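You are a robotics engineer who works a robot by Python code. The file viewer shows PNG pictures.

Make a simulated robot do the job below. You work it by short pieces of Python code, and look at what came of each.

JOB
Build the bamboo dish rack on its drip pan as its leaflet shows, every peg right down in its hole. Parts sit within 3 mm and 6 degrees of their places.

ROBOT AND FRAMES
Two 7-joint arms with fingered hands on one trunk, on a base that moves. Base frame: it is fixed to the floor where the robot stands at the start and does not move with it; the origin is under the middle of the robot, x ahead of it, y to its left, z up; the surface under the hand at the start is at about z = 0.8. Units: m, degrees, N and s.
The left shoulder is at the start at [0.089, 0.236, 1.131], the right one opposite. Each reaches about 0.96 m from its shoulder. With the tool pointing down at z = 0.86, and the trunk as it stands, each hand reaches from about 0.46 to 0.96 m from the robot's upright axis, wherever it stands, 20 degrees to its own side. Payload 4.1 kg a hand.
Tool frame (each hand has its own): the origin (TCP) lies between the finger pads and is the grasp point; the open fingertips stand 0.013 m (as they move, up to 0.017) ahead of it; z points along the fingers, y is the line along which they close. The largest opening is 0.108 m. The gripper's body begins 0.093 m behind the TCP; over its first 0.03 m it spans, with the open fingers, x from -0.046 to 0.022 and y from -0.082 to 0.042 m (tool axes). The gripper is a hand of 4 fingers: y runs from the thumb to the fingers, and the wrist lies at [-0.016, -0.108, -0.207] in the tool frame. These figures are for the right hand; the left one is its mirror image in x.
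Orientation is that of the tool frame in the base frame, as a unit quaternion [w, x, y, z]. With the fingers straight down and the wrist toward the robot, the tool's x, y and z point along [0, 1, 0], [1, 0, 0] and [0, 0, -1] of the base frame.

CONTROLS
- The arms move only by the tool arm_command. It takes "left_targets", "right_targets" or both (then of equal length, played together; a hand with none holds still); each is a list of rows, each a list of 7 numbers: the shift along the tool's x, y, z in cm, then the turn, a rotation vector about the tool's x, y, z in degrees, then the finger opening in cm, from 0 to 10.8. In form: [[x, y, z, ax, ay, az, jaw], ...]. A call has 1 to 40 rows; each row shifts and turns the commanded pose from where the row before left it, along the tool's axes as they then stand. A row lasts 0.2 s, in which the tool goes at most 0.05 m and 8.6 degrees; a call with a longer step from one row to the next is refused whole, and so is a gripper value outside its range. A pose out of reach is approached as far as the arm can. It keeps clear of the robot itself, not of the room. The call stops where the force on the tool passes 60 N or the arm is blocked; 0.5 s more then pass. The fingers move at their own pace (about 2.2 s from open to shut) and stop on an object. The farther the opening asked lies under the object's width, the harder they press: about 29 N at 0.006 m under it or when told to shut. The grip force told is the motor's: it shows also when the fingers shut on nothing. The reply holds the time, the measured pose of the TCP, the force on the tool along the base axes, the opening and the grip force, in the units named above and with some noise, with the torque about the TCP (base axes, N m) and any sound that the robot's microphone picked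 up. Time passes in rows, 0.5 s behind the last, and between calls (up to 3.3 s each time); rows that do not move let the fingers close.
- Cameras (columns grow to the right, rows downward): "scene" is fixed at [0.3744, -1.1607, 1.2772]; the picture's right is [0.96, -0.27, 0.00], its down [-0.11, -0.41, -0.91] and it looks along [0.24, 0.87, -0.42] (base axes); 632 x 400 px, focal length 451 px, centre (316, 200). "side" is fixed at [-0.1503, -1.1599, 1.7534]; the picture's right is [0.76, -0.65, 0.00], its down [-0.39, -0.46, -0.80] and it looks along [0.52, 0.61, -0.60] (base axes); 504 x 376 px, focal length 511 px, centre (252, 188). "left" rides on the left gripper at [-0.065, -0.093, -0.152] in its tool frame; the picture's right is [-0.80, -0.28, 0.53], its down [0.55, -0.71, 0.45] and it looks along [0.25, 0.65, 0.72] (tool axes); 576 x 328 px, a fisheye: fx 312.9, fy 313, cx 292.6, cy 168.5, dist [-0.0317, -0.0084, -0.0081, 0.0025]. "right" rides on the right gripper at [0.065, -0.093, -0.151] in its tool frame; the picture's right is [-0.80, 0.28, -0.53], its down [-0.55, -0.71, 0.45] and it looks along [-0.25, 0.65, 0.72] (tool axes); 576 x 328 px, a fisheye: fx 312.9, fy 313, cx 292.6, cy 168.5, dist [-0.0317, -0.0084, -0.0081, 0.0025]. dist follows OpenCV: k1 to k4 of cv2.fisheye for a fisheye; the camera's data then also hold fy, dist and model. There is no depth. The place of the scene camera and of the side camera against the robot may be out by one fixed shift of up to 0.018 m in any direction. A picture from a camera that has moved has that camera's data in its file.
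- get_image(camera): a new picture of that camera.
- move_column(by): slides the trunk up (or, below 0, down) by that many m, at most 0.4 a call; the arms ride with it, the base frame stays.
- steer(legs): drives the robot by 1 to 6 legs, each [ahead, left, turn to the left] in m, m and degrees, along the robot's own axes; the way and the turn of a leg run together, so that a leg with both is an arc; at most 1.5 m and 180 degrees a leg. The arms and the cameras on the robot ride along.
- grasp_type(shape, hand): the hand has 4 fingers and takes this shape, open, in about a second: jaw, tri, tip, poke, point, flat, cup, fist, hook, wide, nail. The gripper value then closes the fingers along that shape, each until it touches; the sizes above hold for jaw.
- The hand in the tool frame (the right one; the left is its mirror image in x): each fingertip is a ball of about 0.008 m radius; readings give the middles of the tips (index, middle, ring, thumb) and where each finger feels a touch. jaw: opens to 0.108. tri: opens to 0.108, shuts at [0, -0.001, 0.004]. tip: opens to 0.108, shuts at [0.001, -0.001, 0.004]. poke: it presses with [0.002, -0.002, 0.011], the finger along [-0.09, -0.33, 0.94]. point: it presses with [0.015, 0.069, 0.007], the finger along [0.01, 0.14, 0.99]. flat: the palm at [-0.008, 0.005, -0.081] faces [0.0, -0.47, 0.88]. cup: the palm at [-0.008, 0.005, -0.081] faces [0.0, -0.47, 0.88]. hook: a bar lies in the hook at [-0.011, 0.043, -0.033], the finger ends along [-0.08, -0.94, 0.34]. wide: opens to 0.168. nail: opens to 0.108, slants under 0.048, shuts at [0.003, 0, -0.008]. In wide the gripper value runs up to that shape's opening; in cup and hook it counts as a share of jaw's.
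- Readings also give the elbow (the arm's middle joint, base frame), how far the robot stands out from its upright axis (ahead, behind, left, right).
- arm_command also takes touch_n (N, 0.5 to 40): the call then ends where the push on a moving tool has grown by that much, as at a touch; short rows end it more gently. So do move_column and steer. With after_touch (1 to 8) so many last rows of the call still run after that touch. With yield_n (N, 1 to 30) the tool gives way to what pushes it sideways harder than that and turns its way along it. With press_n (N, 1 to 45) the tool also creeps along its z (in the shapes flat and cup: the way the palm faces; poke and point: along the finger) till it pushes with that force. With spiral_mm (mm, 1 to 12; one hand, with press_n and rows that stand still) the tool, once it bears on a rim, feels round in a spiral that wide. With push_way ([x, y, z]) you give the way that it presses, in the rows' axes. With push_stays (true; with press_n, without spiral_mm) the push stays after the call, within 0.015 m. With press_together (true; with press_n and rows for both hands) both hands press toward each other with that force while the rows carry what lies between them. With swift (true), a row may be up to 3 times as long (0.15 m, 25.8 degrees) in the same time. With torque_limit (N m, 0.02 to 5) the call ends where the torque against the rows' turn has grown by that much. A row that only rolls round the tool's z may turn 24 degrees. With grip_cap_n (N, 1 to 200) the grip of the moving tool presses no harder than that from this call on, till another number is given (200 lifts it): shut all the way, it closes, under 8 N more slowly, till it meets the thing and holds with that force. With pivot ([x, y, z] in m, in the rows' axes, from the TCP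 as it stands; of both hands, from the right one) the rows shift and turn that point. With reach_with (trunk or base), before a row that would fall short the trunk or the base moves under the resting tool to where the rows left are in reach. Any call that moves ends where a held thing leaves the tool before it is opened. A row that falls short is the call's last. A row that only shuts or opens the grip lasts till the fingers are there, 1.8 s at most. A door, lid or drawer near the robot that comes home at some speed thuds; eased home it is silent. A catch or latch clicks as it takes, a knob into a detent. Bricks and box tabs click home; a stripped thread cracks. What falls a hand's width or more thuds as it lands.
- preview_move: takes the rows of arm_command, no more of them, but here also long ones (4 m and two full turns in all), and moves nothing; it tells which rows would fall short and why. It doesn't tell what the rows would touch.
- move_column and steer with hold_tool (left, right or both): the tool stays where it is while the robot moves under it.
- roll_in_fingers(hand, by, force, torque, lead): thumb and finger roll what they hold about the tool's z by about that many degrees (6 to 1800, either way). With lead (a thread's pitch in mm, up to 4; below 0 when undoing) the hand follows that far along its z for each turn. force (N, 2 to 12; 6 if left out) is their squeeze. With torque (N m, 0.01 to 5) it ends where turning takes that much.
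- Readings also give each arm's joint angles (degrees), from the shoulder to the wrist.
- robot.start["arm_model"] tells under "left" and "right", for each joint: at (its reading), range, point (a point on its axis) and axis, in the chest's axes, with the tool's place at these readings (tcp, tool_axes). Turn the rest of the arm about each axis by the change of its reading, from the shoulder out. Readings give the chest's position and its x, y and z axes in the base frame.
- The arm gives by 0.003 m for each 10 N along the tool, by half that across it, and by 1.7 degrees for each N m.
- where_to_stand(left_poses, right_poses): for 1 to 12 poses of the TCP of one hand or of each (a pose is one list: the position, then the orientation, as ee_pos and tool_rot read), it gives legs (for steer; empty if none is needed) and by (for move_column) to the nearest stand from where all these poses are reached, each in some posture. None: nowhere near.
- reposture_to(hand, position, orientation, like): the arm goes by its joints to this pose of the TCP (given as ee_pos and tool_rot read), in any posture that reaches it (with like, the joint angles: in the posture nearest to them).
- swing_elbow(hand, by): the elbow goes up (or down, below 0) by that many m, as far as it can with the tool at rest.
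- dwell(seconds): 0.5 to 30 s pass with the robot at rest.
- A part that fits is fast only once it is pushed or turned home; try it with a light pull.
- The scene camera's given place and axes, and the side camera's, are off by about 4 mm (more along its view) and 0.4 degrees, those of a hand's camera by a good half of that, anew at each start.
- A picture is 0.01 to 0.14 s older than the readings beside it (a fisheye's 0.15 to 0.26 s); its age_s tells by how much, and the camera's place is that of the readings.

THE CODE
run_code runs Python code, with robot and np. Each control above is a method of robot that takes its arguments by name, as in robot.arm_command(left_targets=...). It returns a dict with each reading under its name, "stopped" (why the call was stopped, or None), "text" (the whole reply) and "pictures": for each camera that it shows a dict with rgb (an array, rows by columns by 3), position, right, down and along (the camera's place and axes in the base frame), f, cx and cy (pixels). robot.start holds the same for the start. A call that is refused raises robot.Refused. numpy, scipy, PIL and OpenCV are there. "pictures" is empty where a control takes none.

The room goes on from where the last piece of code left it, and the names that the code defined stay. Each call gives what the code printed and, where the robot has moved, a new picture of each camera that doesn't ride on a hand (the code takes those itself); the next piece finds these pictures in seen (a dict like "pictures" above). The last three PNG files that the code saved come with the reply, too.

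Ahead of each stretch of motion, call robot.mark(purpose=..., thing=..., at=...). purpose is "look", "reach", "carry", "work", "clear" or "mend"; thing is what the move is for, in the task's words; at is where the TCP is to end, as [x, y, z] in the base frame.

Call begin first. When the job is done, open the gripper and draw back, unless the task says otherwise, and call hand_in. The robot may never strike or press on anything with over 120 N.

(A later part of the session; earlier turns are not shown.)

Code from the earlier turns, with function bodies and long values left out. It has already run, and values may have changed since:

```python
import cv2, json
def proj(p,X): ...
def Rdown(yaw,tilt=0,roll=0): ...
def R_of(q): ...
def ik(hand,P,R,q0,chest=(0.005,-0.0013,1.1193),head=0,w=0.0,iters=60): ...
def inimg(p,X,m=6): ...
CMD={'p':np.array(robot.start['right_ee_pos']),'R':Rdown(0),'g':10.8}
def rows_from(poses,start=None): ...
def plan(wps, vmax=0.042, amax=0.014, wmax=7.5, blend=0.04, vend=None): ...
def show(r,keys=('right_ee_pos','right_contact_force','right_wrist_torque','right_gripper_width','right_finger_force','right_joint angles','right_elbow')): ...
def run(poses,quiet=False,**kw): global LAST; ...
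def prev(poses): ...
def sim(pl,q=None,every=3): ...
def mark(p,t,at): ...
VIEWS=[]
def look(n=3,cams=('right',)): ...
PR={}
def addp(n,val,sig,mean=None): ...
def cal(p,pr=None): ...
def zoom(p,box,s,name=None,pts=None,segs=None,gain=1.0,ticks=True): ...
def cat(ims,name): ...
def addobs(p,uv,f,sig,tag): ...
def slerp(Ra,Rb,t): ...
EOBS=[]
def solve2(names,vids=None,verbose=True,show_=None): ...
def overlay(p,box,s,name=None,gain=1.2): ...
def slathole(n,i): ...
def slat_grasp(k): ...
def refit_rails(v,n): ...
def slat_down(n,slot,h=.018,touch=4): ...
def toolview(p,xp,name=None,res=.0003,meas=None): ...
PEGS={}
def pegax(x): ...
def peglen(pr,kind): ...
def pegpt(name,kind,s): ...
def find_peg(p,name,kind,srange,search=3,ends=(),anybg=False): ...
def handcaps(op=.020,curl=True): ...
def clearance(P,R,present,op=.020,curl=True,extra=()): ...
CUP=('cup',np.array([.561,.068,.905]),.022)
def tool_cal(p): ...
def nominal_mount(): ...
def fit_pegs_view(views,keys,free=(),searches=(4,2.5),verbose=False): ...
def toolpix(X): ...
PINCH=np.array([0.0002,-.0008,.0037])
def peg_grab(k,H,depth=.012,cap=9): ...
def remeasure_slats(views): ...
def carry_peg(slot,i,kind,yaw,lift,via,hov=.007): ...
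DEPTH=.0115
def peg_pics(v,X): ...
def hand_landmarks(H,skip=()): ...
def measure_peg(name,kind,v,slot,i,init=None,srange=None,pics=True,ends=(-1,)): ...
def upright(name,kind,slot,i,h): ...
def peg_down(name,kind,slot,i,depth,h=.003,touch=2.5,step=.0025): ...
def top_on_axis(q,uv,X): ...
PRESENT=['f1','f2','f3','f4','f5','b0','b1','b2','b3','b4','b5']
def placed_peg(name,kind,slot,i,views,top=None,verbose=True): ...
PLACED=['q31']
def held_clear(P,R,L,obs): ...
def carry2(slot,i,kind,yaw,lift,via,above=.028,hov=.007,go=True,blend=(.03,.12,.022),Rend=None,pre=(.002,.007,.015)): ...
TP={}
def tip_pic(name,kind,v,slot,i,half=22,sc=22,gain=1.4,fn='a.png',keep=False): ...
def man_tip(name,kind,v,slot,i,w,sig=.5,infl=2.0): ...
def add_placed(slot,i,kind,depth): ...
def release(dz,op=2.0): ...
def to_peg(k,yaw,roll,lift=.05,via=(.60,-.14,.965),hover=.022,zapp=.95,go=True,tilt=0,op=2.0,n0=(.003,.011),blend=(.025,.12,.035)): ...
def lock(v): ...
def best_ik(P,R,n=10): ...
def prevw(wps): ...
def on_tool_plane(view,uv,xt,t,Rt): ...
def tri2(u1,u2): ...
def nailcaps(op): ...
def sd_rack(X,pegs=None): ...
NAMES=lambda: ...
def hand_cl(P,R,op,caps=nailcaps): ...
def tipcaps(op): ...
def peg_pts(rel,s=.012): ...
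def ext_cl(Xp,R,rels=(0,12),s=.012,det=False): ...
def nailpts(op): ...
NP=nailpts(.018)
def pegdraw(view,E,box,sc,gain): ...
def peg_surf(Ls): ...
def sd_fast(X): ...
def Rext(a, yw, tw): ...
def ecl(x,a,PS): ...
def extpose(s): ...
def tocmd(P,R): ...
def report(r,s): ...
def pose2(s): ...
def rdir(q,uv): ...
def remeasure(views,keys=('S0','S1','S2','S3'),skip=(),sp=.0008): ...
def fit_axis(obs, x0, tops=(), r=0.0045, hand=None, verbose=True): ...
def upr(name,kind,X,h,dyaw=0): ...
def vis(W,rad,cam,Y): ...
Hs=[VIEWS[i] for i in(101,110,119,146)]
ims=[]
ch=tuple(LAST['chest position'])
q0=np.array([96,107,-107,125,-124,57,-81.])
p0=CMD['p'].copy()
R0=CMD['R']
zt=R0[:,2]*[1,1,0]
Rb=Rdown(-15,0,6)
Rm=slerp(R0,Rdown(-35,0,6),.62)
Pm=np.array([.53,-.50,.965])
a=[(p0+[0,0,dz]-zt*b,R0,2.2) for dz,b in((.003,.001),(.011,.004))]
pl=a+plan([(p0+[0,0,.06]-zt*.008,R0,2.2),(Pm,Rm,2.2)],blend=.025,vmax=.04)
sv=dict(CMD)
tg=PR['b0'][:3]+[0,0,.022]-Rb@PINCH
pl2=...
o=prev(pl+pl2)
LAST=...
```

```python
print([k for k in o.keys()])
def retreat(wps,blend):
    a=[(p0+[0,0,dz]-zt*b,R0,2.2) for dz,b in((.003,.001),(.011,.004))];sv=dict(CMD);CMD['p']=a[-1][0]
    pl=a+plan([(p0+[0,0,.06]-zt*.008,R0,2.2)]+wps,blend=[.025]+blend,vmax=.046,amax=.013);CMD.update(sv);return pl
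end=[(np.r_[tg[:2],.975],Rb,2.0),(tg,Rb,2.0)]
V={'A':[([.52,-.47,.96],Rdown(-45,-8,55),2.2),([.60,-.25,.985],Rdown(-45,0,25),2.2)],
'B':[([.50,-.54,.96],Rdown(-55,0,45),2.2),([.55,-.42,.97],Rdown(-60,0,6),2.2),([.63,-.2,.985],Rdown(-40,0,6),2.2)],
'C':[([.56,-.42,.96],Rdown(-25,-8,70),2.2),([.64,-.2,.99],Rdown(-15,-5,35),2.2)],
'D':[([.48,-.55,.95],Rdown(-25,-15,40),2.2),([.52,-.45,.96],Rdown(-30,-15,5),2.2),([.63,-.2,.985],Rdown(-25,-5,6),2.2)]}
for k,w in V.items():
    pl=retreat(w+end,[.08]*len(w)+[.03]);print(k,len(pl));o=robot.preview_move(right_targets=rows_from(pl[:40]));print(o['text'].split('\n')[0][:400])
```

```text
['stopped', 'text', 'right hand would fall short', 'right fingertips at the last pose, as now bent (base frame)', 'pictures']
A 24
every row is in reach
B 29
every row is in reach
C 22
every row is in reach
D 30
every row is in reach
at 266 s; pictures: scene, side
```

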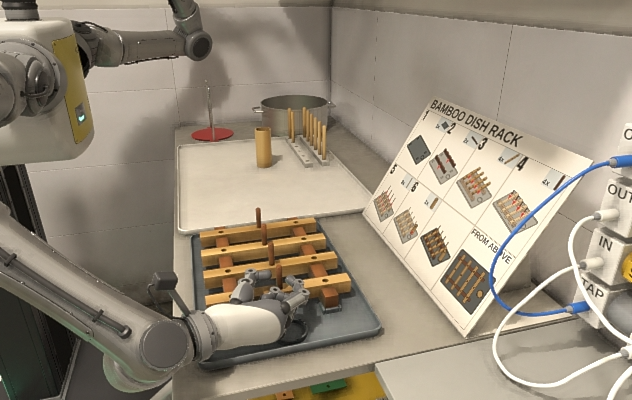

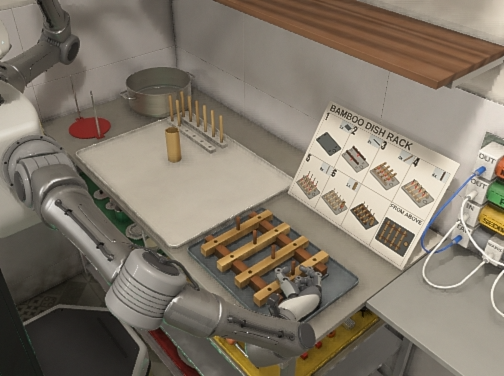

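```python
for k,w in V.items():
    pl=retreat(w+end,[.08]*len(w)+[.03]);print(k);sim(pl,every=4)
```

```text
A
    [ 0.473 -0.577  0.906] [ -13.   98.  -31.   81. -133.  -54.  -40.] [ 0.072 -0.621  1.159]
    [ 0.502 -0.51   0.947] [-20. 122. -33. 107. -86. -39. -88.] [ 0.112 -0.578  1.297]
    [ 0.556 -0.371  0.971] [ -32.  149.  -13.  130.  -20.  -37. -141.] [ 0.214 -0.46   1.398]
    [ 0.621 -0.203  0.983] [ -31.  186.    1.  120.    6.  -13. -142.] [ 0.277 -0.221  1.44 ]
    [ 0.694 -0.037  0.978] [ -37.  206.    8.   93.   13.   10. -147.] [ 0.305 -0.096  1.382]
    [0.73  0.044 0.945] [ -45.  215.    6.   73.   15.   22. -149.] [ 0.333 -0.051  1.316]
B
    [ 0.473 -0.577  0.906] [ -13.   98.  -31.   81. -133.  -54.  -40.] [ 0.072 -0.621  1.159]
    [ 0.487 -0.558  0.943] [ -21.  124.  -35.  100. -100.  -39.  -68.] [ 0.118 -0.57   1.311]
    [ 0.509 -0.518  0.961] [ -24.  147.  -34.  117.  -51.  -24. -111.] [ 0.176 -0.473  1.406]
    [ 0.551 -0.415  0.97 ] [ -32.  182.  -20.  115.  -29.    2. -111.] [ 0.276 -0.258  1.442]
    [ 0.613 -0.247  0.982] [ -31.  193.   -3.  107.  -24.   13. -112.] [ 0.282 -0.172  1.431]
    [ 0.68  -0.079  0.98 ] [ -37.  200.   11.   88.  -21.   21. -118.] [ 0.311 -0.127  1.392]
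    [0.73  0.044 0.954] [ -49.  207.   18.   65.  -18.   28. -127.] [ 0.354 -0.096  1.322]
    [0.73  0.044 0.945] [ -50.  208.   18.   65.  -18.   27. -127.] [ 0.356 -0.095  1.317]
C
    [ 0.473 -0.577  0.905] [ -13.   98.  -31.   80. -134.  -54.  -40.] [ 0.072 -0.621  1.158]
    [ 0.544 -0.446  0.954] [  -9.  104.  -21.  104. -117.  -22.  -71.] [ 0.088 -0.614  1.202]
    [ 0.609 -0.284  0.979] [  31.   85.  -29.  115. -118.   35.  -91.] [ 0.185 -0.607  1.113]
    [ 0.67  -0.119  0.985] [  65.   55.  -44.  105. -127.   76.  -97.] [ 0.383 -0.477  1.093]
    [0.727 0.036 0.972] [  84.   27.  -56.   73. -132.   88. -106.] [ 0.471 -0.275  1.131]
    [0.73  0.044 0.945] [  83.   24.  -57.   71. -134.   87. -106.] [ 0.472 -0.263  1.119]
D
    [ 0.473 -0.577  0.905] [ -13.   98.  -31.   80. -134.  -54.  -40.] [ 0.072 -0.621  1.159]
    [ 0.476 -0.564  0.937] [ -21.  119.  -33.   93. -113.  -45.  -68.] [ 0.107 -0.585  1.283]
    [ 0.485 -0.537  0.95 ] [ -13.  133.  -40.  109.  -85.  -29. -110.] [ 0.119 -0.537  1.359]
    [ 0.523 -0.445  0.961] [ -31.  166.  -26.  127.  -28.  -33. -152.] [ 0.244 -0.36   1.439]
    [ 0.594 -0.282  0.977] [ -30.  187.   -8.  121.  -10.  -14. -148.] [ 0.272 -0.217  1.444]
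    [ 0.663 -0.119  0.982] [ -33.  200.    5.  103.    1.    5. -146.] [ 0.292 -0.131  1.41 ]
    [0.727 0.035 0.972] [ -43.  212.    8.   73.    9.   23. -146.] [ 0.327 -0.065  1.336]
    [0.73  0.044 0.945] [ -46.  214.    7.   71.    9.   22. -145.] [ 0.337 -0.058  1.317]
at 266 s; pictures: none, as the robot has not moved
```

```python
PINCH=np.array([-.0018,-.0008,.0037]);tg=PR['b0'][:3]+[0,0,.018]-Rb@PINCH
P1=p0+[0,0,.062]-zt*.008
pl=[(p0+[0,0,dz]-zt*b,R0,2.2) for dz,b in((.003,.001),(.012,.004),(.028,.007),(.046,.008),(.058,.008),(.062,.008))]
mark('clear','short dark peg in its hole',P1);r=run(pl,quiet=True)
r=robot.grasp_type(shape='tip',hand='right');LAST=r;CMD['g']=2.0
pl=plan([([.56,-.42,.965],Rdown(-25,-8,70),2.0),([.64,-.2,.99],Rdown(-15,-5,35),2.0),(np.r_[tg[:2],.975],Rb,2.0),(tg,Rb,2.0)],blend=[.08,.08,.03],vmax=.046,amax=.013)
o=prev(pl);sim(pl,every=4)
print(min((clearance(P,Rr,PRESENT+PLACED,op=.06,extra=[CUP]) for P,Rr,_ in pl[:-3]),key=lambda t:t[0]))
if 'every row is in reach' in o['text']:
    mark('reach','long light peg in its holder',tg);r=run(pl+[pl[-1]]*3)
    v=look(4,('right','scene','side'));H=lock(v)
```

```text
19 rows: every row is in reach
right fingertips at the last pose, as now bent (base frame): [[0.787, 0.033, 0.938], [0.721, 0.036, 0.991], [0.713, 0.019, 0.998], [0.668, 0.058, 0.939]]
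    [ 0.523 -0.486  0.949] [ -12.  106.  -25.   98. -120.  -34.  -62.] [ 0.087 -0.612  1.213]
    [ 0.595 -0.325  0.976] [  20.   92.  -26.  114. -117.   20.  -86.] [ 0.142 -0.617  1.14 ]
    [ 0.655 -0.158  0.987] [  59.   62.  -41.  110. -125.   69.  -96.] [ 0.343 -0.519  1.089]
    [0.717 0.009 0.977] [  81.   32.  -54.   81. -131.   87. -103.] [ 0.464 -0.316  1.125]
    [0.731 0.046 0.942] [  83.   24.  -57.   71. -134.   86. -105.] [ 0.472 -0.261  1.117]
(np.float64(0.015517087124855663), 'q01')
t 274.0 stopped: None | ee_pos=[0.729, 0.0479, 0.9395] contact_force=[1.0, -0.2, 0.5] wrist_torque=[-0.03, -0.05, 0.03] gripper_width=0.0178 finger_force=0.0 joint angles=[81.9, 24.1, -55.8, 73.0, -134.9, 88.4, -104.8] elbow=[0.4737, -0.2625, 1.1128]
    ["right joints allow a turn about the tool's z of: [70.0, -50.0]", 'stops so far: 1, the hardest at 78 N']
    err mm [-1.8  1.6 -2.1] deg [-0.02  0.06  0.03]
['f4', 'b0', 'b1', 'b2', 'b3', 'b4']
chi2 71.0 n 120
   v179 [ 0.0009  0.0014 -0.0017  0.0087  0.0629  0.0674] +- [0.0003 0.0003 0.0003 0.0731 0.0667 0.0628]
chi2 70.3 n 124
   v179 [ 0.0006  0.0016 -0.0014  0.0367  0.0275  0.0842] +- [0.0003 0.0003 0.0003 0.0727 0.0665 0.0623]
tool by camera - measured mm [-1.6  0.3  1.3] cmd [-3.4  1.9 -0.8]
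at 274 s; pictures: scene, side, a.png
```

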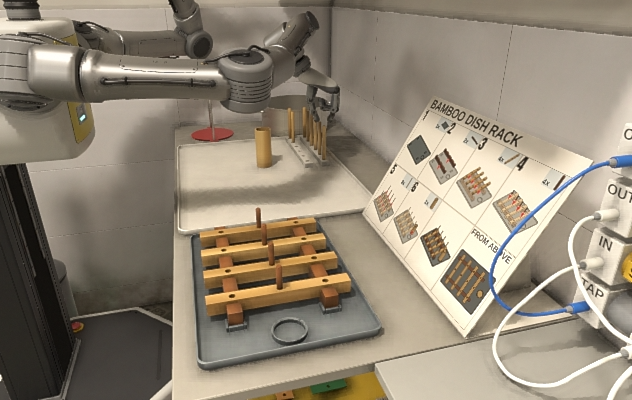

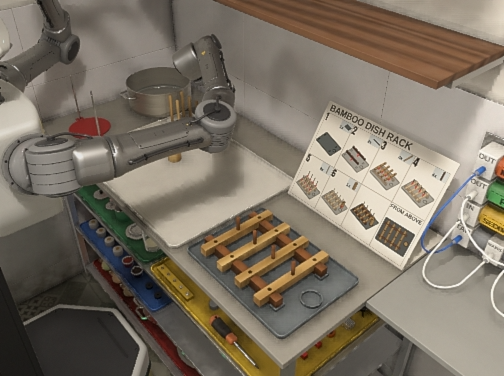

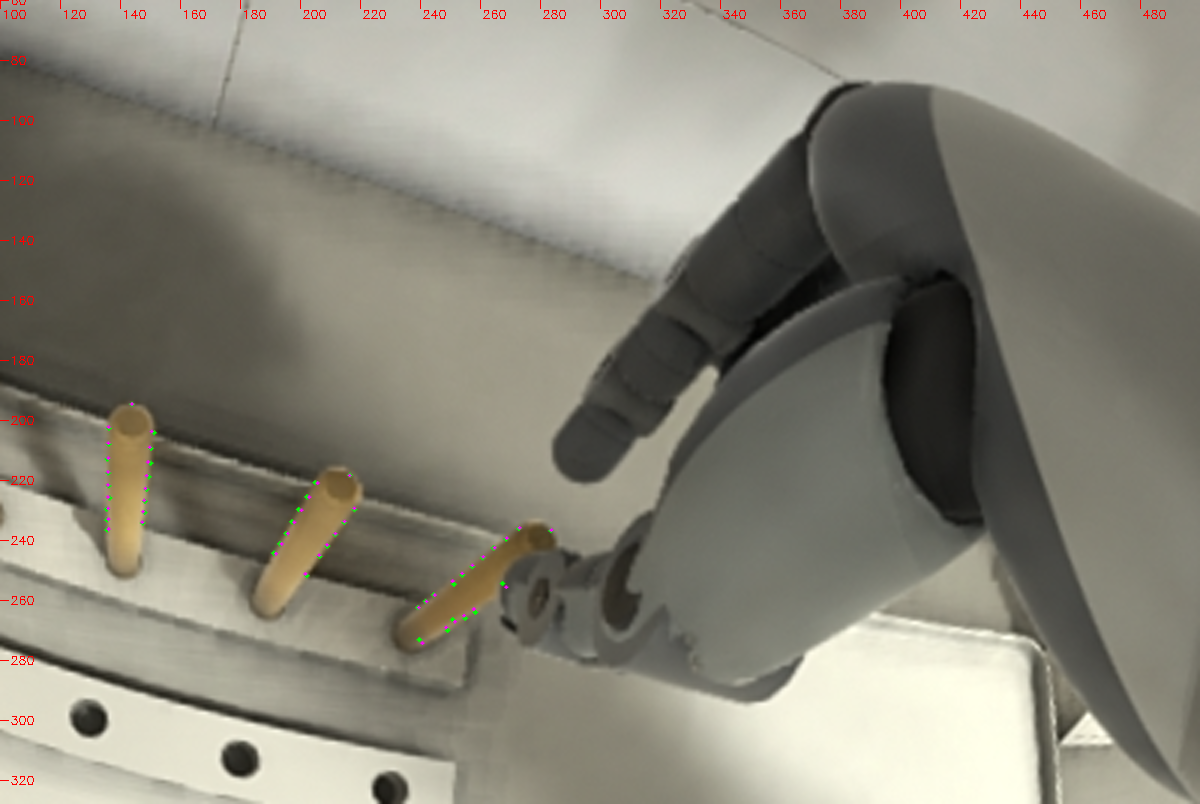

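```python
def placed_peg(name,kind,slot,i,views,top=None,verbose=False):
    X=slathole('S%d'%slot,i)(PR);L=peglen(PR,kind)
    addp(name,np.r_[X[:2],X[2]+L-(.019 if kind=='S' else .033) if top is None else top,0,0],[.001,.001,.006,1.5,1.5]);PEGS[name]=(0,0,kind)
    for k,s in enumerate((3,2,1.5)):
        EOBS[:]=[o for o in EOBS if o['tag']!=name]
        for p in views:
            o=find_peg(p,name,kind,(.004,PR[name][2]-X[2]-.003),s,ends=(1,))
            if o is not None: EOBS.append(o)
        solve2([name],[p['id'] for p in views],verbose and k==2,show_=[name])
    return PR[name]
def tops_pic(names,v,fn='b.png',w=7,h=8,sc=22,gain=1.3):
    rows=[]
    for c in('scene','side'):
        q=cal(v[c]);ims=[]
        for n in names:
            top=PR[n][:3];u=proj(q,top).astype(int);box=np.array((u[0]-w,u[1]-h,u[0]+w+1,u[1]+h))
            im=cv2.resize(np.clip(v[c]['rgb'][box[1]:box[3],box[0]:box[2]].astype(float)*gain,0,255).astype(np.uint8),None,fx=sc,fy=sc,interpolation=cv2.INTER_CUBIC)
            for th in np.linspace(0,2*np.pi,17):
                for rr,dz in((.0035,0),(.0045,-.001)):
                    ww=(proj(q,top+[rr*np.cos(th),rr*np.sin(th),dz])-box[:2]+.5)*sc;cv2.circle(im,(int(ww[0]),int(ww[1])),1,(0,255,255),-1)
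            cv2.putText(im,'%s %.4f'%(n,top[2]),(4,16),0,.55,(255,0,0),1);ims.append(im)
        rows.append(np.hstack(ims))
    from PIL import Image;Image.fromarray(np.vstack(rows)).save(fn)
remeasure([v['scene'],v['side']])
for s in range(4): X=slathole('S%d'%s,1)(PR);PR['q%d1'%s][:]=np.r_[X[:2],.884,0,0]
tops_pic(['q31','q21','q11','q01'],v)
def in_hand(name,kind,H,pic=True):
    t,Rt=tool_cal(H)
    for s in(6,3,2):
        EOBS[:]=[o for o in EOBS if not(o['vid']==H['id'] and o['tag']==name)]
        o=find_peg(H,name,kind,(.003,.07 if kind=='L' else .04),s,ends=(1,),anybg=False)
        if o is None: print('no edges');return None
        EOBS.append(o);solve2([name],[H['id']],False)
    t,Rt=tool_cal(H);c=Rt.T@(cal(H)['position']-t);a=Rt.T@pegax(PR[name]);p=Rt.T@(PR[name][:3]-t);n=np.cross(a,p-c)
    ym=(H['tips'][0][1]+H['tips'][3][1])/2+.0005;xt=(n@c-n[1]*ym-n[2]*.0037)/n[0]
    print('   peg x in the pinch mm',round(xt*1000,1),'tips x',H['tips'][0][0],H['tips'][3][0],'edges',len(o['uv']))
    if pic: overlay(H,(220,185,330,295),9,'a.png',gain=1.5)
    return xt
def grab2(k,H,cap=5):
    r=peg_grab(k,H,cap=cap)
    if r is None: return None
    Hh=look(3);n='h'+k;addp(n,PR[k].copy(),[.003,.003,.002,3,3]);PEGS[n]=(0,0,PEGS[k][2])
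    fit_pegs_view([Hh],[x for x in PRESENT if x!=k and inimg(cal(Hh),PR[x][:3],9)]) if any(x!=k and inimg(cal(Hh),PR[x][:3],9) for x in PRESENT) else None
    return in_hand(n,PEGS[k][2],Hh)
print(PEGS['b0']);xt=grab2('b0',H)
```

```text
scene ('S0', 0) [232.  296.1] 0.61 [-0.8  0.   0. ]
   scene ('S0', 2) [325.2 280.5] 0.54 [-1.   0.2  0. ]
   side ('S0', 0) [269.6 289.3] 0.52 [-1.  -0.5  0. ]
   side ('S0', 2) [314.6 259.8] 0.44 [-0.7 -0.5  0. ]
   scene ('S1', 0) [227.9 271. ] 0.54 [0.2 0.  0. ]
   scene ('S1', 2) [314.  257.8] 0.51 [0.2 0.6 0. ]
   side ('S1', 0) [250.1 272. ] 0.50 [-0.2  0.1  0. ]
   side ('S1', 2) [294.9 244.6] 0.46 [ 0.2 -0.2  0. ]
   scene ('S2', 0) [223.7 250.2] 0.51 [0.1 0.1 0. ]
   scene ('S2', 2) [303.8 238.8] 0.48 [-0.2  0.1  0. ]
   side ('S2', 0) [232.  256.4] 0.46 [0.1 0.3 0. ]
   side ('S2', 2) [276.4 230.8] 0.41 [ 0.2 -0.5  0. ]
   scene ('S3', 0) [220.9 232.1] 0.45 [0.1 0.4 0. ]
   scene ('S3', 2) [295.9 222.2] 0.39 [-0.  -0.2  0. ]
   side ('S3', 0) [215.7 241.7] 0.45 [0.  0.3 0. ]
   side ('S3', 2) [259.4 217.5] 0.38 [-0.1 -0.5  0. ]
chi2 1.7 n 32
   S0 [  0.4736  -0.5715   0.843   -0.0002   0.0002 -89.8677] +- [0.0003 0.0004 0.0002 0.03   0.03   0.2294]
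   S1 [  0.4741  -0.5006   0.8429   0.0075  -0.0143 -89.9687] +- [0.0003 0.0005 0.0002 0.03   0.03   0.24  ]
   S2 [  0.4734  -0.4308   0.8428   0.0021   0.0043 -89.8399] +- [0.0004 0.0005 0.0002 0.03   0.03   0.2484]
   S3 [  0.4743  -0.3613   0.843   -0.0027   0.0184 -89.5849] +- [0.0004 0.0005 0.0002 0.03   0.03   0.2551]
(0.729, 0.044, 'L')
move [  3.5  -1.9 -29.2]
t 276.7 stopped: None | ee_pos=[0.732, 0.0456, 0.9122] contact_force=[-1.1, 0.9, -0.4] wrist_torque=[-0.01, -0.01, -0.02] gripper_width=0.0045 finger_force=4.3 joint angles=[80.0, 23.8, -57.4, 72.6, -136.2, 86.1, -104.0] elbow=[0.4718, -0.2645, 1.0976]
    ["right joints allow a turn about the tool's z of: [70.0, -50.0]", 'stops so far: 1, the hardest at 78 N']
    err mm [-2.3  1.2 -0.3] deg [-0.02  0.06  0.03]
[[0.0015, 0.009, 0.005], [-0.0087, -0.0037, -0.0573], [-0.0272, -0.0067, -0.0649], [0.0, -0.013, 0.0029]] [[0.0012, 0.0024, 0.0047], None, None, [0.0008, -0.0061, 0.0028]]
   peg x in the pinch mm -0.6 tips x 0.0015 0.0 edges 16
at 277 s; pictures: scene, side, b.png, a.png
```

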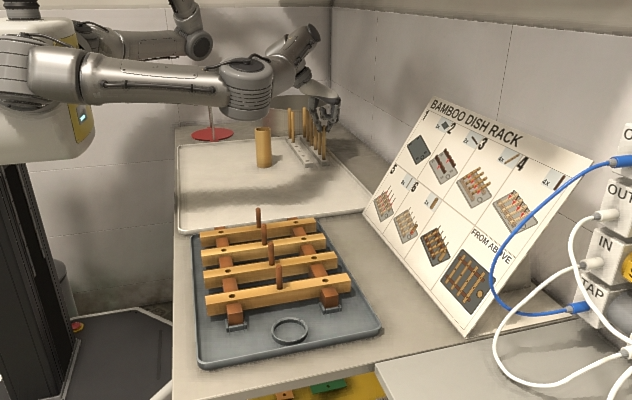

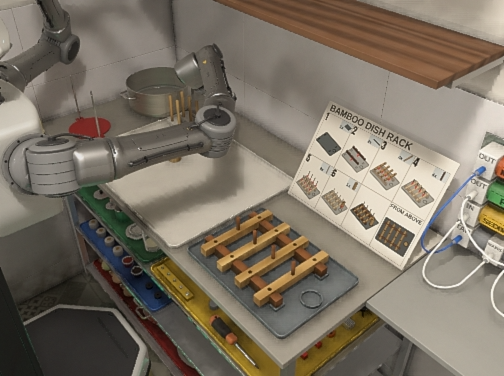

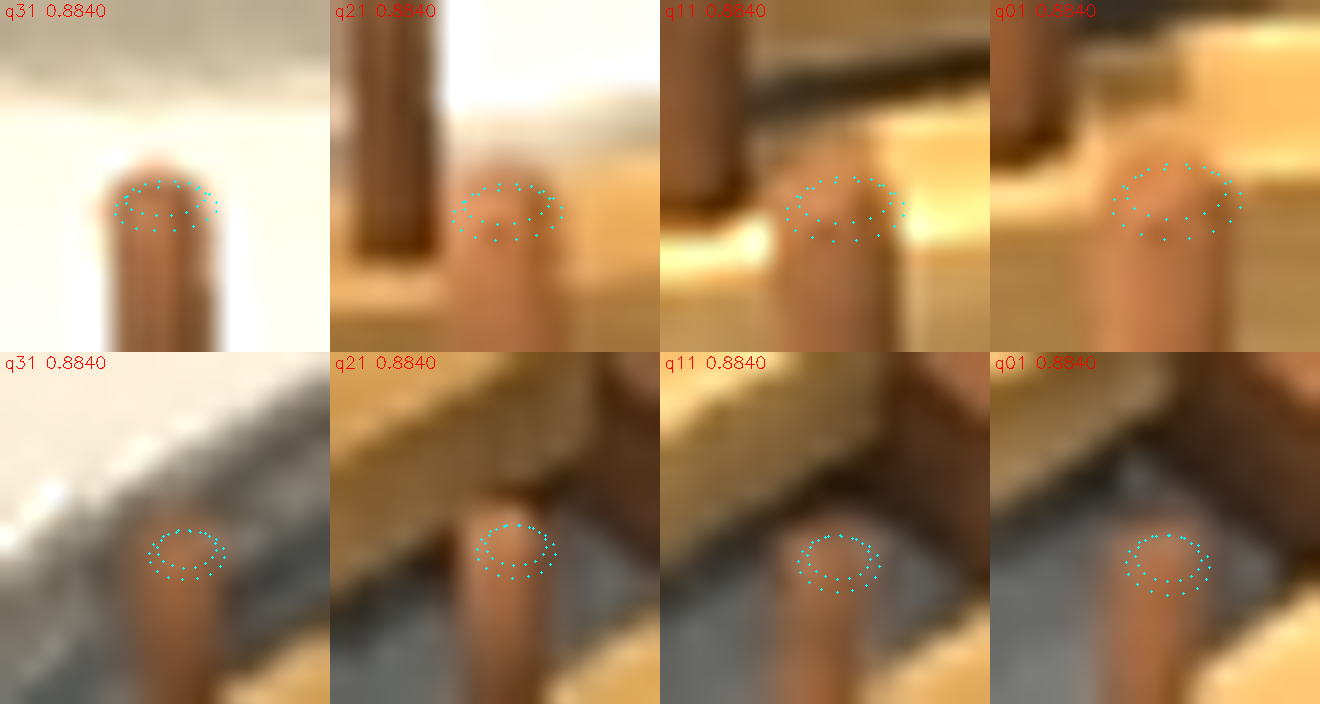

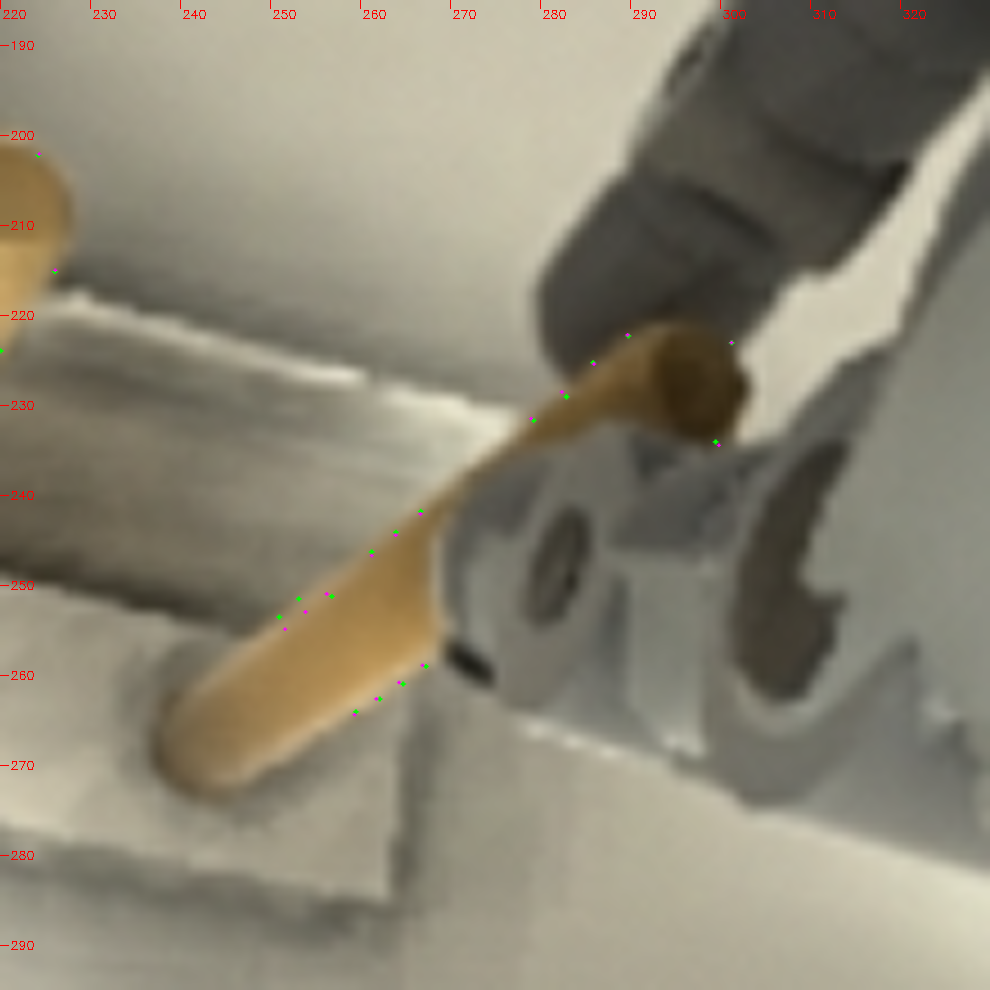

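```python
g=0.0;PRESENT.remove('b0')
def measure_long(name,v,slot,i,init=None):
    H=v['right'];n=hand_landmarks(H,[(slot,i)])
    if n>=2: solve2([],[H['id']],False)
    t,Rt=tool_cal(H);L=peglen(PR,'L');X=slathole('S%d'%slot,i)(PR)
    x=np.r_[t+Rt@[.0003,-.001,.0036]+[0,0,DEPTH],0,0] if init is None else init
    addp(name,x,[.0015,.0015,.003,5,5]);PEGS[name]=(0,0,'L');ids=[p['id'] for p in v.values()]
    for k,(s,smax) in enumerate(((5,.045),(4,.075),(3,.105),(2.2,.110),(2,.110))):
        EOBS[:]=[o for o in EOBS if o['tag']!=name]
        for c,p in v.items():
            o=find_peg(p,name,'L',(.003 if c=='right' else DEPTH+.012,smax),s if c=='right' else max(1.3,s*.55),ends=(1,) if c=='right' and k>0 else (),anybg=False)
            if o is not None: EOBS.append(o)
        solve2([name],ids,k==4,show_=[name])
    B=pegpt(name,'L',None)(PR);print('   landmarks',n,'edges',[(VIEWS[o['vid']]['cam'],len(o['uv'])) for o in EOBS if o['tag']==name],'tip-hole mm',np.round((B-X)*1000,1),'lean',np.round(PR[name][3:],1))
    long_pics(name,v,slot,i);return B-X
def long_pics(name,v,slot,i,keep=False):
    X=slathole('S%d'%slot,i)(PR);ims=[];a=pegax(PR[name]);B=pegpt(name,'L',None)(PR)
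    for c,w,h0,h1,sc in(('scene',13,62,8,16),('side',11,48,8,20)):
        q=cal(v[c]);u=proj(q,X).astype(int);box=np.array((u[0]-w,u[1]-h0,u[0]+w,u[1]+h1));TP[c]=(box,sc)
        im=cv2.resize(np.clip(v[c]['rgb'][box[1]:box[3],box[0]:box[2]].astype(float)*1.15,0,255).astype(np.uint8),None,fx=sc,fy=sc,interpolation=cv2.INTER_CUBIC)
        def dr(P,col):
            for w_ in (proj(q,P)-box[:2]+.5)*sc: cv2.circle(im,(int(w_[0]),int(w_[1])),2,col,-1)
        th=np.linspace(0,2*np.pi,13)[:-1];n=np.cross(a,B-q['position']);n/=np.linalg.norm(n)
        dr(X+.00515*np.c_[np.cos(th),np.sin(th),0*th],(0,255,255));dr(B+a*.001+.0045*np.c_[np.cos(th),np.sin(th),0*th],(255,0,255))
        for s in(-1,1): dr(B+np.outer(np.arange(.006,.115,.006),a)+s*.0045*n,(255,0,255))
        ims.append(im)
    from PIL import Image;Image.fromarray(np.hstack(ims)).save('b.png')
    tip_pic(name,'L',v,slot,i,half=22,sc=22,gain=1.15,keep=keep)
v=carry2(3,2,'L',-40,.065,[.66,-.16,.995],above=.035)
if isinstance(v,dict): measure_long('p32a',v,3,2)
```

```text
rows 18 peg clearance 38.9 b1 hand 30.4 b1 hand at bottom (np.float64(0.056695917639616726), 'q31')
18 rows: every row is in reach
right fingertips at the last pose, as now bent (base frame): [[0.557, -0.363, 0.953], [0.537, -0.367, 1.013], [0.522, -0.38, 1.019], [0.54, -0.35, 0.955]]
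t 282.1 stopped: None | ee_pos=[0.5489, -0.3579, 0.9573] contact_force=[1.2, 0.7, -0.4] wrist_torque=[-0.01, 0.0, 0.04] gripper_width=0.0047 finger_force=4.5 joint angles=[56.8, 84.0, -42.7, 120.3, -118.5, 91.1, -90.7] elbow=[0.2461, -0.5836, 1.1602]
    ["right joints allow a turn about the tool's z of: [290.0, -60.0]", 'stops so far: 1, the hardest at 78 N']
    err mm [-1.9  2.3 -0. ] deg [-0.09  0.13  0.26]
[[0.0015, 0.009, 0.005], [-0.0085, -0.003, -0.0626], [-0.0267, -0.0055, -0.0693], [0.0002, -0.0115, 0.0035]] [[0.0014, 0.0037, 0.0052], None, None, [0.0001, -0.006, 0.0035]]
chi2 18.1 n 73
   p32a [ 0.5496 -0.3566  0.9653  0.7606  1.1198] +- [0.0004 0.0008 0.0027 0.2551 0.5936]
   landmarks 0 edges [('right', 15), ('scene', 40), ('side', 18)] tip-hole mm [-1.2  1.9  7.4] lean [0.8 1.1]
   tip centre in picture [510. 501.] hole [485. 506.]
at 282 s; pictures: scene, side, b.png, a.png
```

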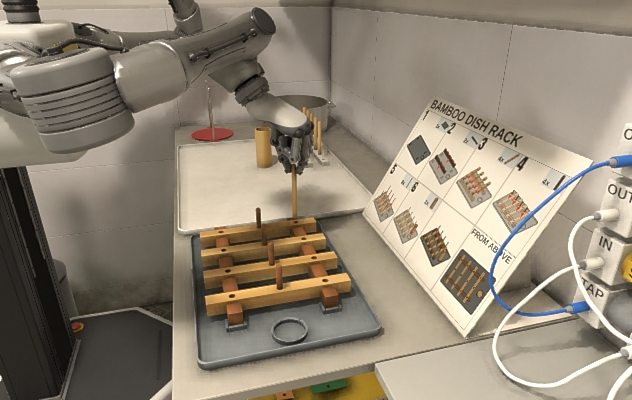

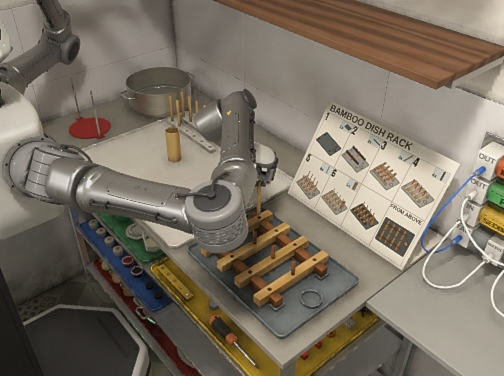

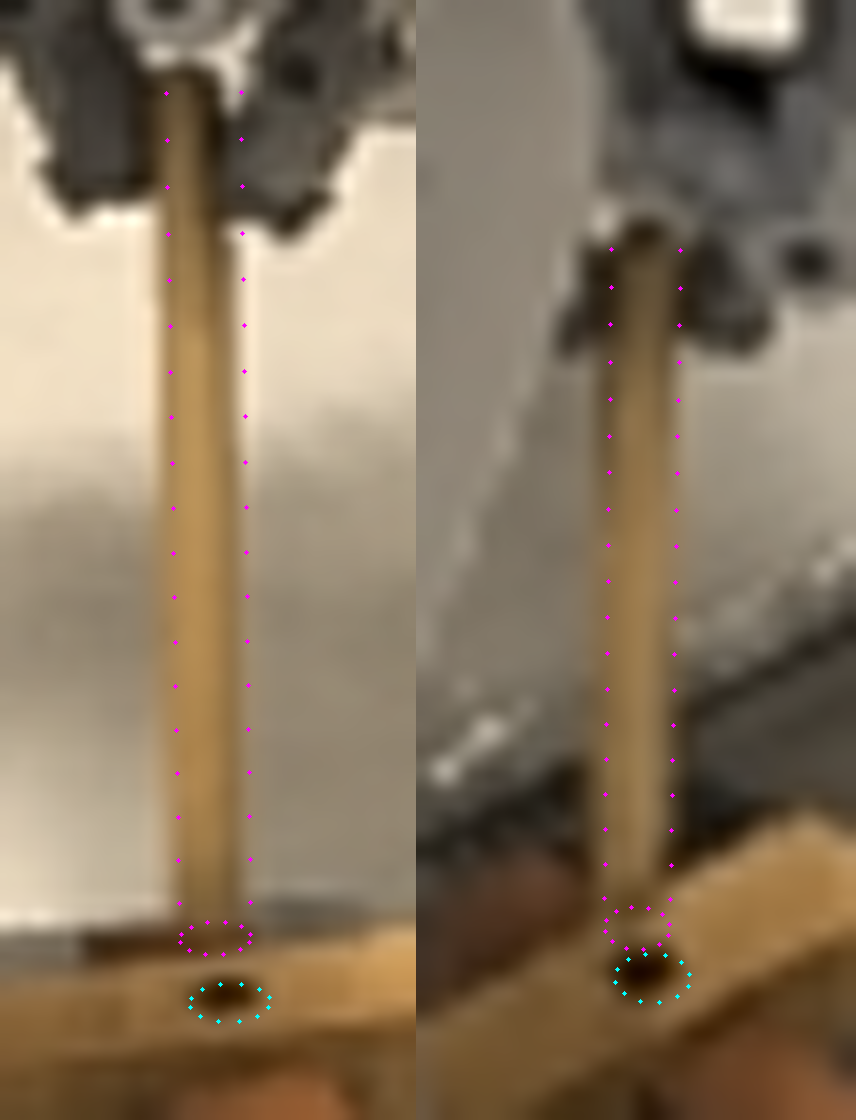

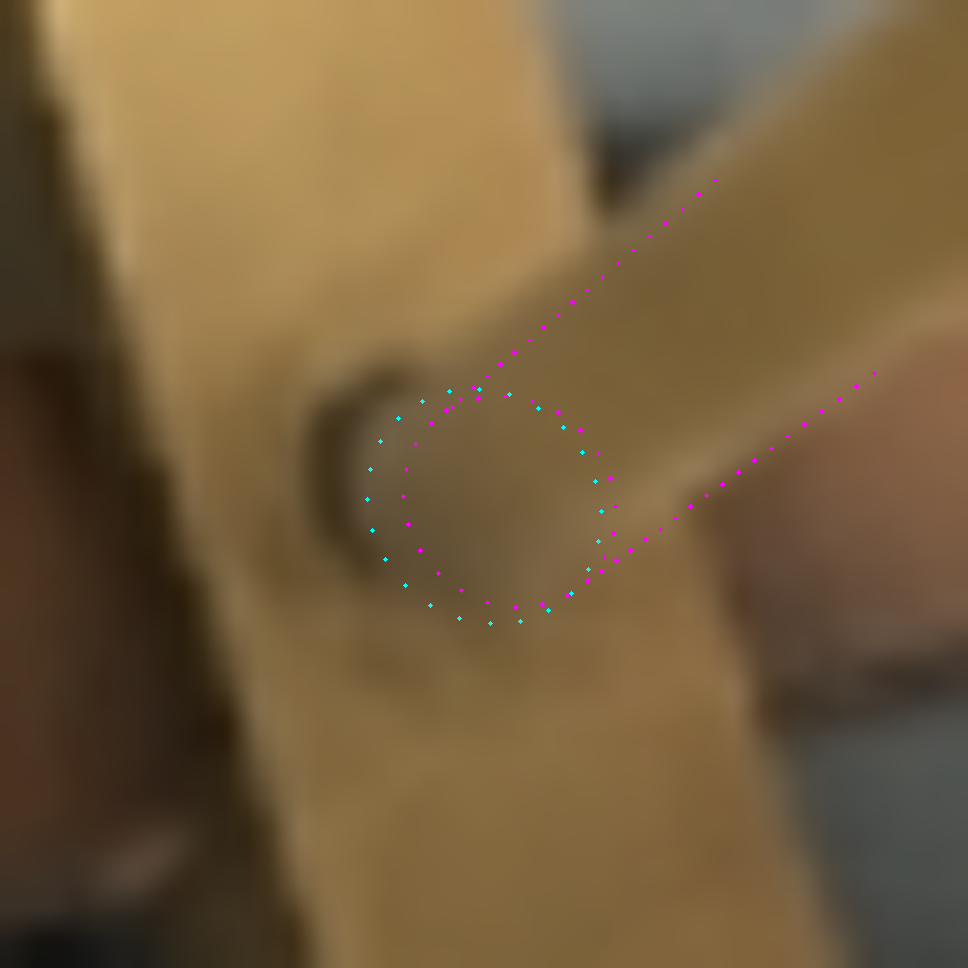

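```python
import textwrap
def tip_pic(name,kind,v,slot,i,half=22,sc=22,gain=1.4,fn='a.png',keep=False):
    H=v['right'];q=cal(H);X=slathole('S%d'%slot,i)(PR);B=pegpt(name,kind,None)(PR);a=pegax(PR[name])
    if not keep:
        u=proj(q,B).astype(int);TP.update(o=np.array([u[0]-half,u[1]-half]),sc=sc)
    x0,y0=TP['o']
    im=cv2.copyMakeBorder(H['rgb'].astype(np.float32),60,60,60,60,cv2.BORDER_CONSTANT)[y0+60:y0+60+2*half,x0+60:x0+60+2*half]
    lo,hi=np.percentile(im,2),np.percentile(im,99);im=np.clip((im-lo*.7)/(hi-lo*.7)*255,0,255).astype(np.uint8)
    im=cv2.resize(im,None,fx=sc,fy=sc,interpolation=cv2.INTER_CUBIC)
    th=np.linspace(0,2*np.pi,25)[:-1];e1=np.cross(a,[0,1,0]);e1/=np.linalg.norm(e1);e2=np.cross(a,e1)
    def dr(P,c):
        for w in (proj(q,P)-[x0,y0])*sc: cv2.circle(im,(int(w[0]),int(w[1])),2,c,-1)
    dr(X+.00515*np.c_[np.cos(th),np.sin(th),0*th],(0,255,255))
    dr(B+a*.001+.0045*(np.outer(np.cos(th),e1)+np.outer(np.sin(th),e2)),(255,0,255))
    n=np.cross(a,B-q['position']);n/=np.linalg.norm(n)
    for s in(-1,1): dr(B+np.outer(np.arange(.002,.06,.003),a)+s*.0045*n,(255,0,255))
    from PIL import Image;Image.fromarray(im).save(fn)
    print('   tip centre in picture',np.round((proj(q,B+a*.001)-TP['o'])*sc),'hole',np.round((proj(q,X)-TP['o'])*sc))
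def long_pics(name,v,slot,i,keep=False):
    X=slathole('S%d'%slot,i)(PR);ims=[];a=pegax(PR[name]);B=pegpt(name,'L',None)(PR)
    for c,w,h0,h1,sc in(('scene',13,62,8,16),('side',11,48,8,20)):
        q=cal(v[c]);u=proj(q,X).astype(int);box=np.array((u[0]-w,u[1]-h0,u[0]+w,u[1]+h1));TP[c]=(box,sc)
        im=cv2.resize(np.clip(v[c]['rgb'][box[1]:box[3],box[0]:box[2]].astype(float)*1.15,0,255).astype(np.uint8),None,fx=sc,fy=sc,interpolation=cv2.INTER_CUBIC)
        def dr(P,col):
            for w_ in (proj(q,P)-box[:2])*sc: cv2.circle(im,(int(w_[0]),int(w_[1])),2,col,-1)
        th=np.linspace(0,2*np.pi,13)[:-1];n=np.cross(a,B-q['position']);n/=np.linalg.norm(n)
        dr(X+.00515*np.c_[np.cos(th),np.sin(th),0*th],(0,255,255));dr(B+a*.001+.0045*np.c_[np.cos(th),np.sin(th),0*th],(255,0,255))
        for s in(-1,1): dr(B+np.outer(np.arange(.006,.115,.006),a)+s*.0045*n,(255,0,255))
        ims.append(im)
    from PIL import Image;Image.fromarray(np.hstack(ims)).save('b.png')
    tip_pic(name,'L',v,slot,i,keep=keep)
def man_long(name,v,slot,i,tip=None,hole=None,sig=.5):
    H=v['right'];L=peglen(PR,'L')
    if hole is not None: addobs(H,np.array(hole)/TP['sc']+TP['o'],slathole('S%d'%slot,i),.4,('S%d'%slot,i))
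    if tip is not None: addobs(H,np.array(tip)/TP['sc']+TP['o'],pegpt(name,'L',L-.001),sig,(name,'tip'))
    solve2([name],[p['id'] for p in v.values()],True,show_=[name,'v%d'%H['id']])
    B=pegpt(name,'L',None)(PR);X=slathole('S%d'%slot,i)(PR);print('   tip-hole mm',np.round((B-X)*1000,1),'lean',np.round(PR[name][3:],1))
    long_pics(name,v,slot,i,keep=True)
man_long('p32a',v,3,2,tip=(465,485),hole=(422,469))
```

```text
chi2 24.0 n 77
   p32a [ 0.5489 -0.3576  0.9644  0.5729  1.0368] +- [0.0004 0.0007 0.002  0.2379 0.5204]
   v183 [ 0.002   0.0008 -0.      0.0395 -0.0659  0.041 ] +- [0.0006 0.0006 0.0011 0.085  0.0853 0.089 ]
   tip-hole mm [-1.5  1.   6.5] lean [0.6 1. ]
   tip centre in picture [476. 496.] hole [435. 494.]
at 282 s; pictures: b.png, a.png
```

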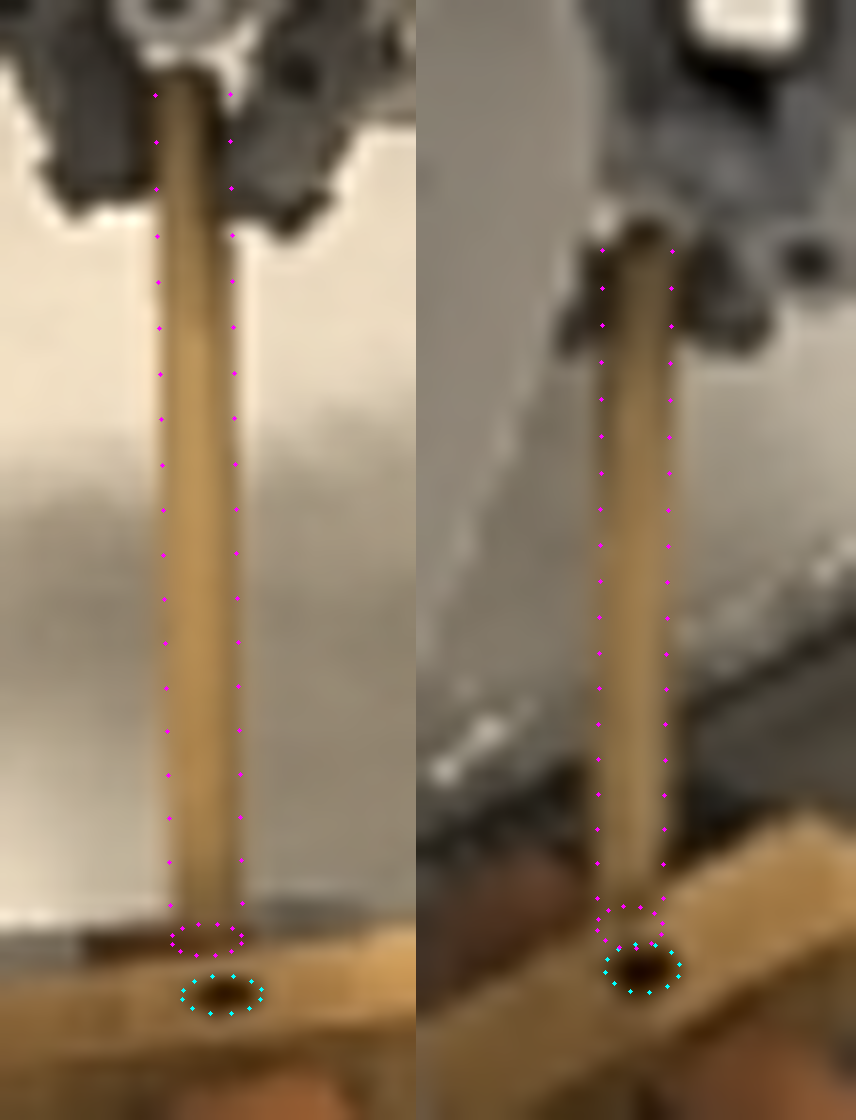

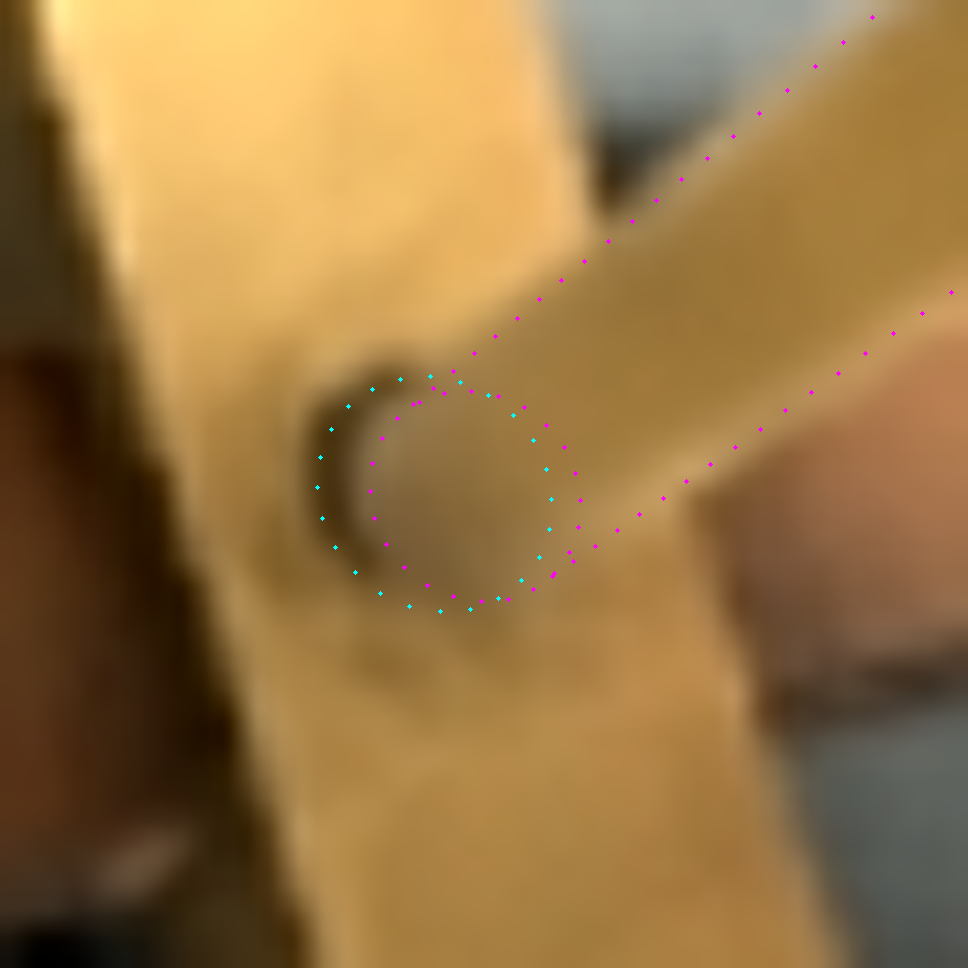

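```python
def long_down(name,slot,i,depth,h=.003):
    P,R=upright(name,'L',slot,i,h);p0,R0=CMD['p'].copy(),CMD['R'];X=slathole('S%d'%slot,i)(PR)
    m0=np.array(LAST['right_ee_pos']);Rm0=R_of(LAST['right_tool_rot']);bt=Rm0.T@(pegpt(name,'L',None)(PR)-m0)
    tipnow=lambda r:np.array(r['right_ee_pos'])+R_of(r['right_tool_rot'])@bt-X
    mark('work','long light peg down into its hole',P-[0,0,h+depth])
    r=run([(p0+(P-p0)*[a,a,b],slerp(R0,R,a),g) for a,b in((.45,.25),(.9,.6),(1,.9),(1,1))],quiet=True);e=tipnow(r);print('   lined up, tip-hole mm',np.round(e*1000,1))
    if r['stopped']: show(r);return None
    P=P-np.r_[.6*e[:2],0];hh=e[2]
    dzs=np.r_[.0008,.0022,.004,.006,np.arange(.009,hh+depth-.001,.004),hh+depth]
    r=run([(P-[0,0,dz],R,g) for dz in dzs],touch_n=2.5);e=tipnow(r);print('   tip-hole mm',np.round(e*1000,1),r['right_fingertips'][0],r['right_fingertips'][3],r.get('right_touch'))
    if r['stopped']: CMD['p'][2]=P[2]-(hh-e[2])
    return -e[2]
def slip_pic(H0,v,slot,i):
    X=slathole('S%d'%slot,i)(PR);u=proj(cal(v['scene']),X).astype(int);u2=proj(cal(v['side']),X).astype(int)
    cat([zoom(H0,(230,190,330,290),7,gain=1.4),zoom(v['right'],(230,190,330,290),7,gain=1.4)],'a.png')
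    cat([zoom(v['scene'],(u[0]-30,u[1]-65,u[0]+30,u[1]+20),9),zoom(v['side'],(u2[0]-30,u2[1]-65,u2[0]+30,u2[1]+20),9)],'b.png')
H0=v['right'];d=long_down('p32a',3,2,.028)
v=look(4,('right','scene','side'));slip_pic(H0,v,3,2)
```

```text
lined up, tip-hole mm [1.1 0.4 3.3]
t 285.2 stopped: stopped in row 6 (right hand): the force on the tool changed by as much as was asked; the commanded pose now lies on the row's line, as far along as the tool got | ee_pos=[0.5501, -0.3622, 0.9485] contact_force=[0.7, -0.4, 0.1] wrist_torque=[0.02, 0.03, 0.01] gripper_width=0.0011 finger_force=5.2 joint angles=[54.9, 84.8, -42.6, 120.5, -119.1, 88.4, -89.9] elbow=[0.2374, -0.5893, 1.1557]
    ["right joints allow a turn about the tool's z of: [290.0, -60.0]", 'stops so far: 1, the hardest at 78 N', "stopped in row 6 (right hand): the force on the tool changed by as much as was asked; the commanded pose now lies on the row's line, as far along as the tool got"]
    err mm [-0.6  1.2 26. ] deg [-0.06  0.06  0.16]
   tip-hole mm [ 0.9 -1.3 -2.3] [0.0018, 0.0037, 0.0045] [0.0011, -0.0089, 0.0029] None
at 285 s; pictures: scene, side, a.png, b.png
```

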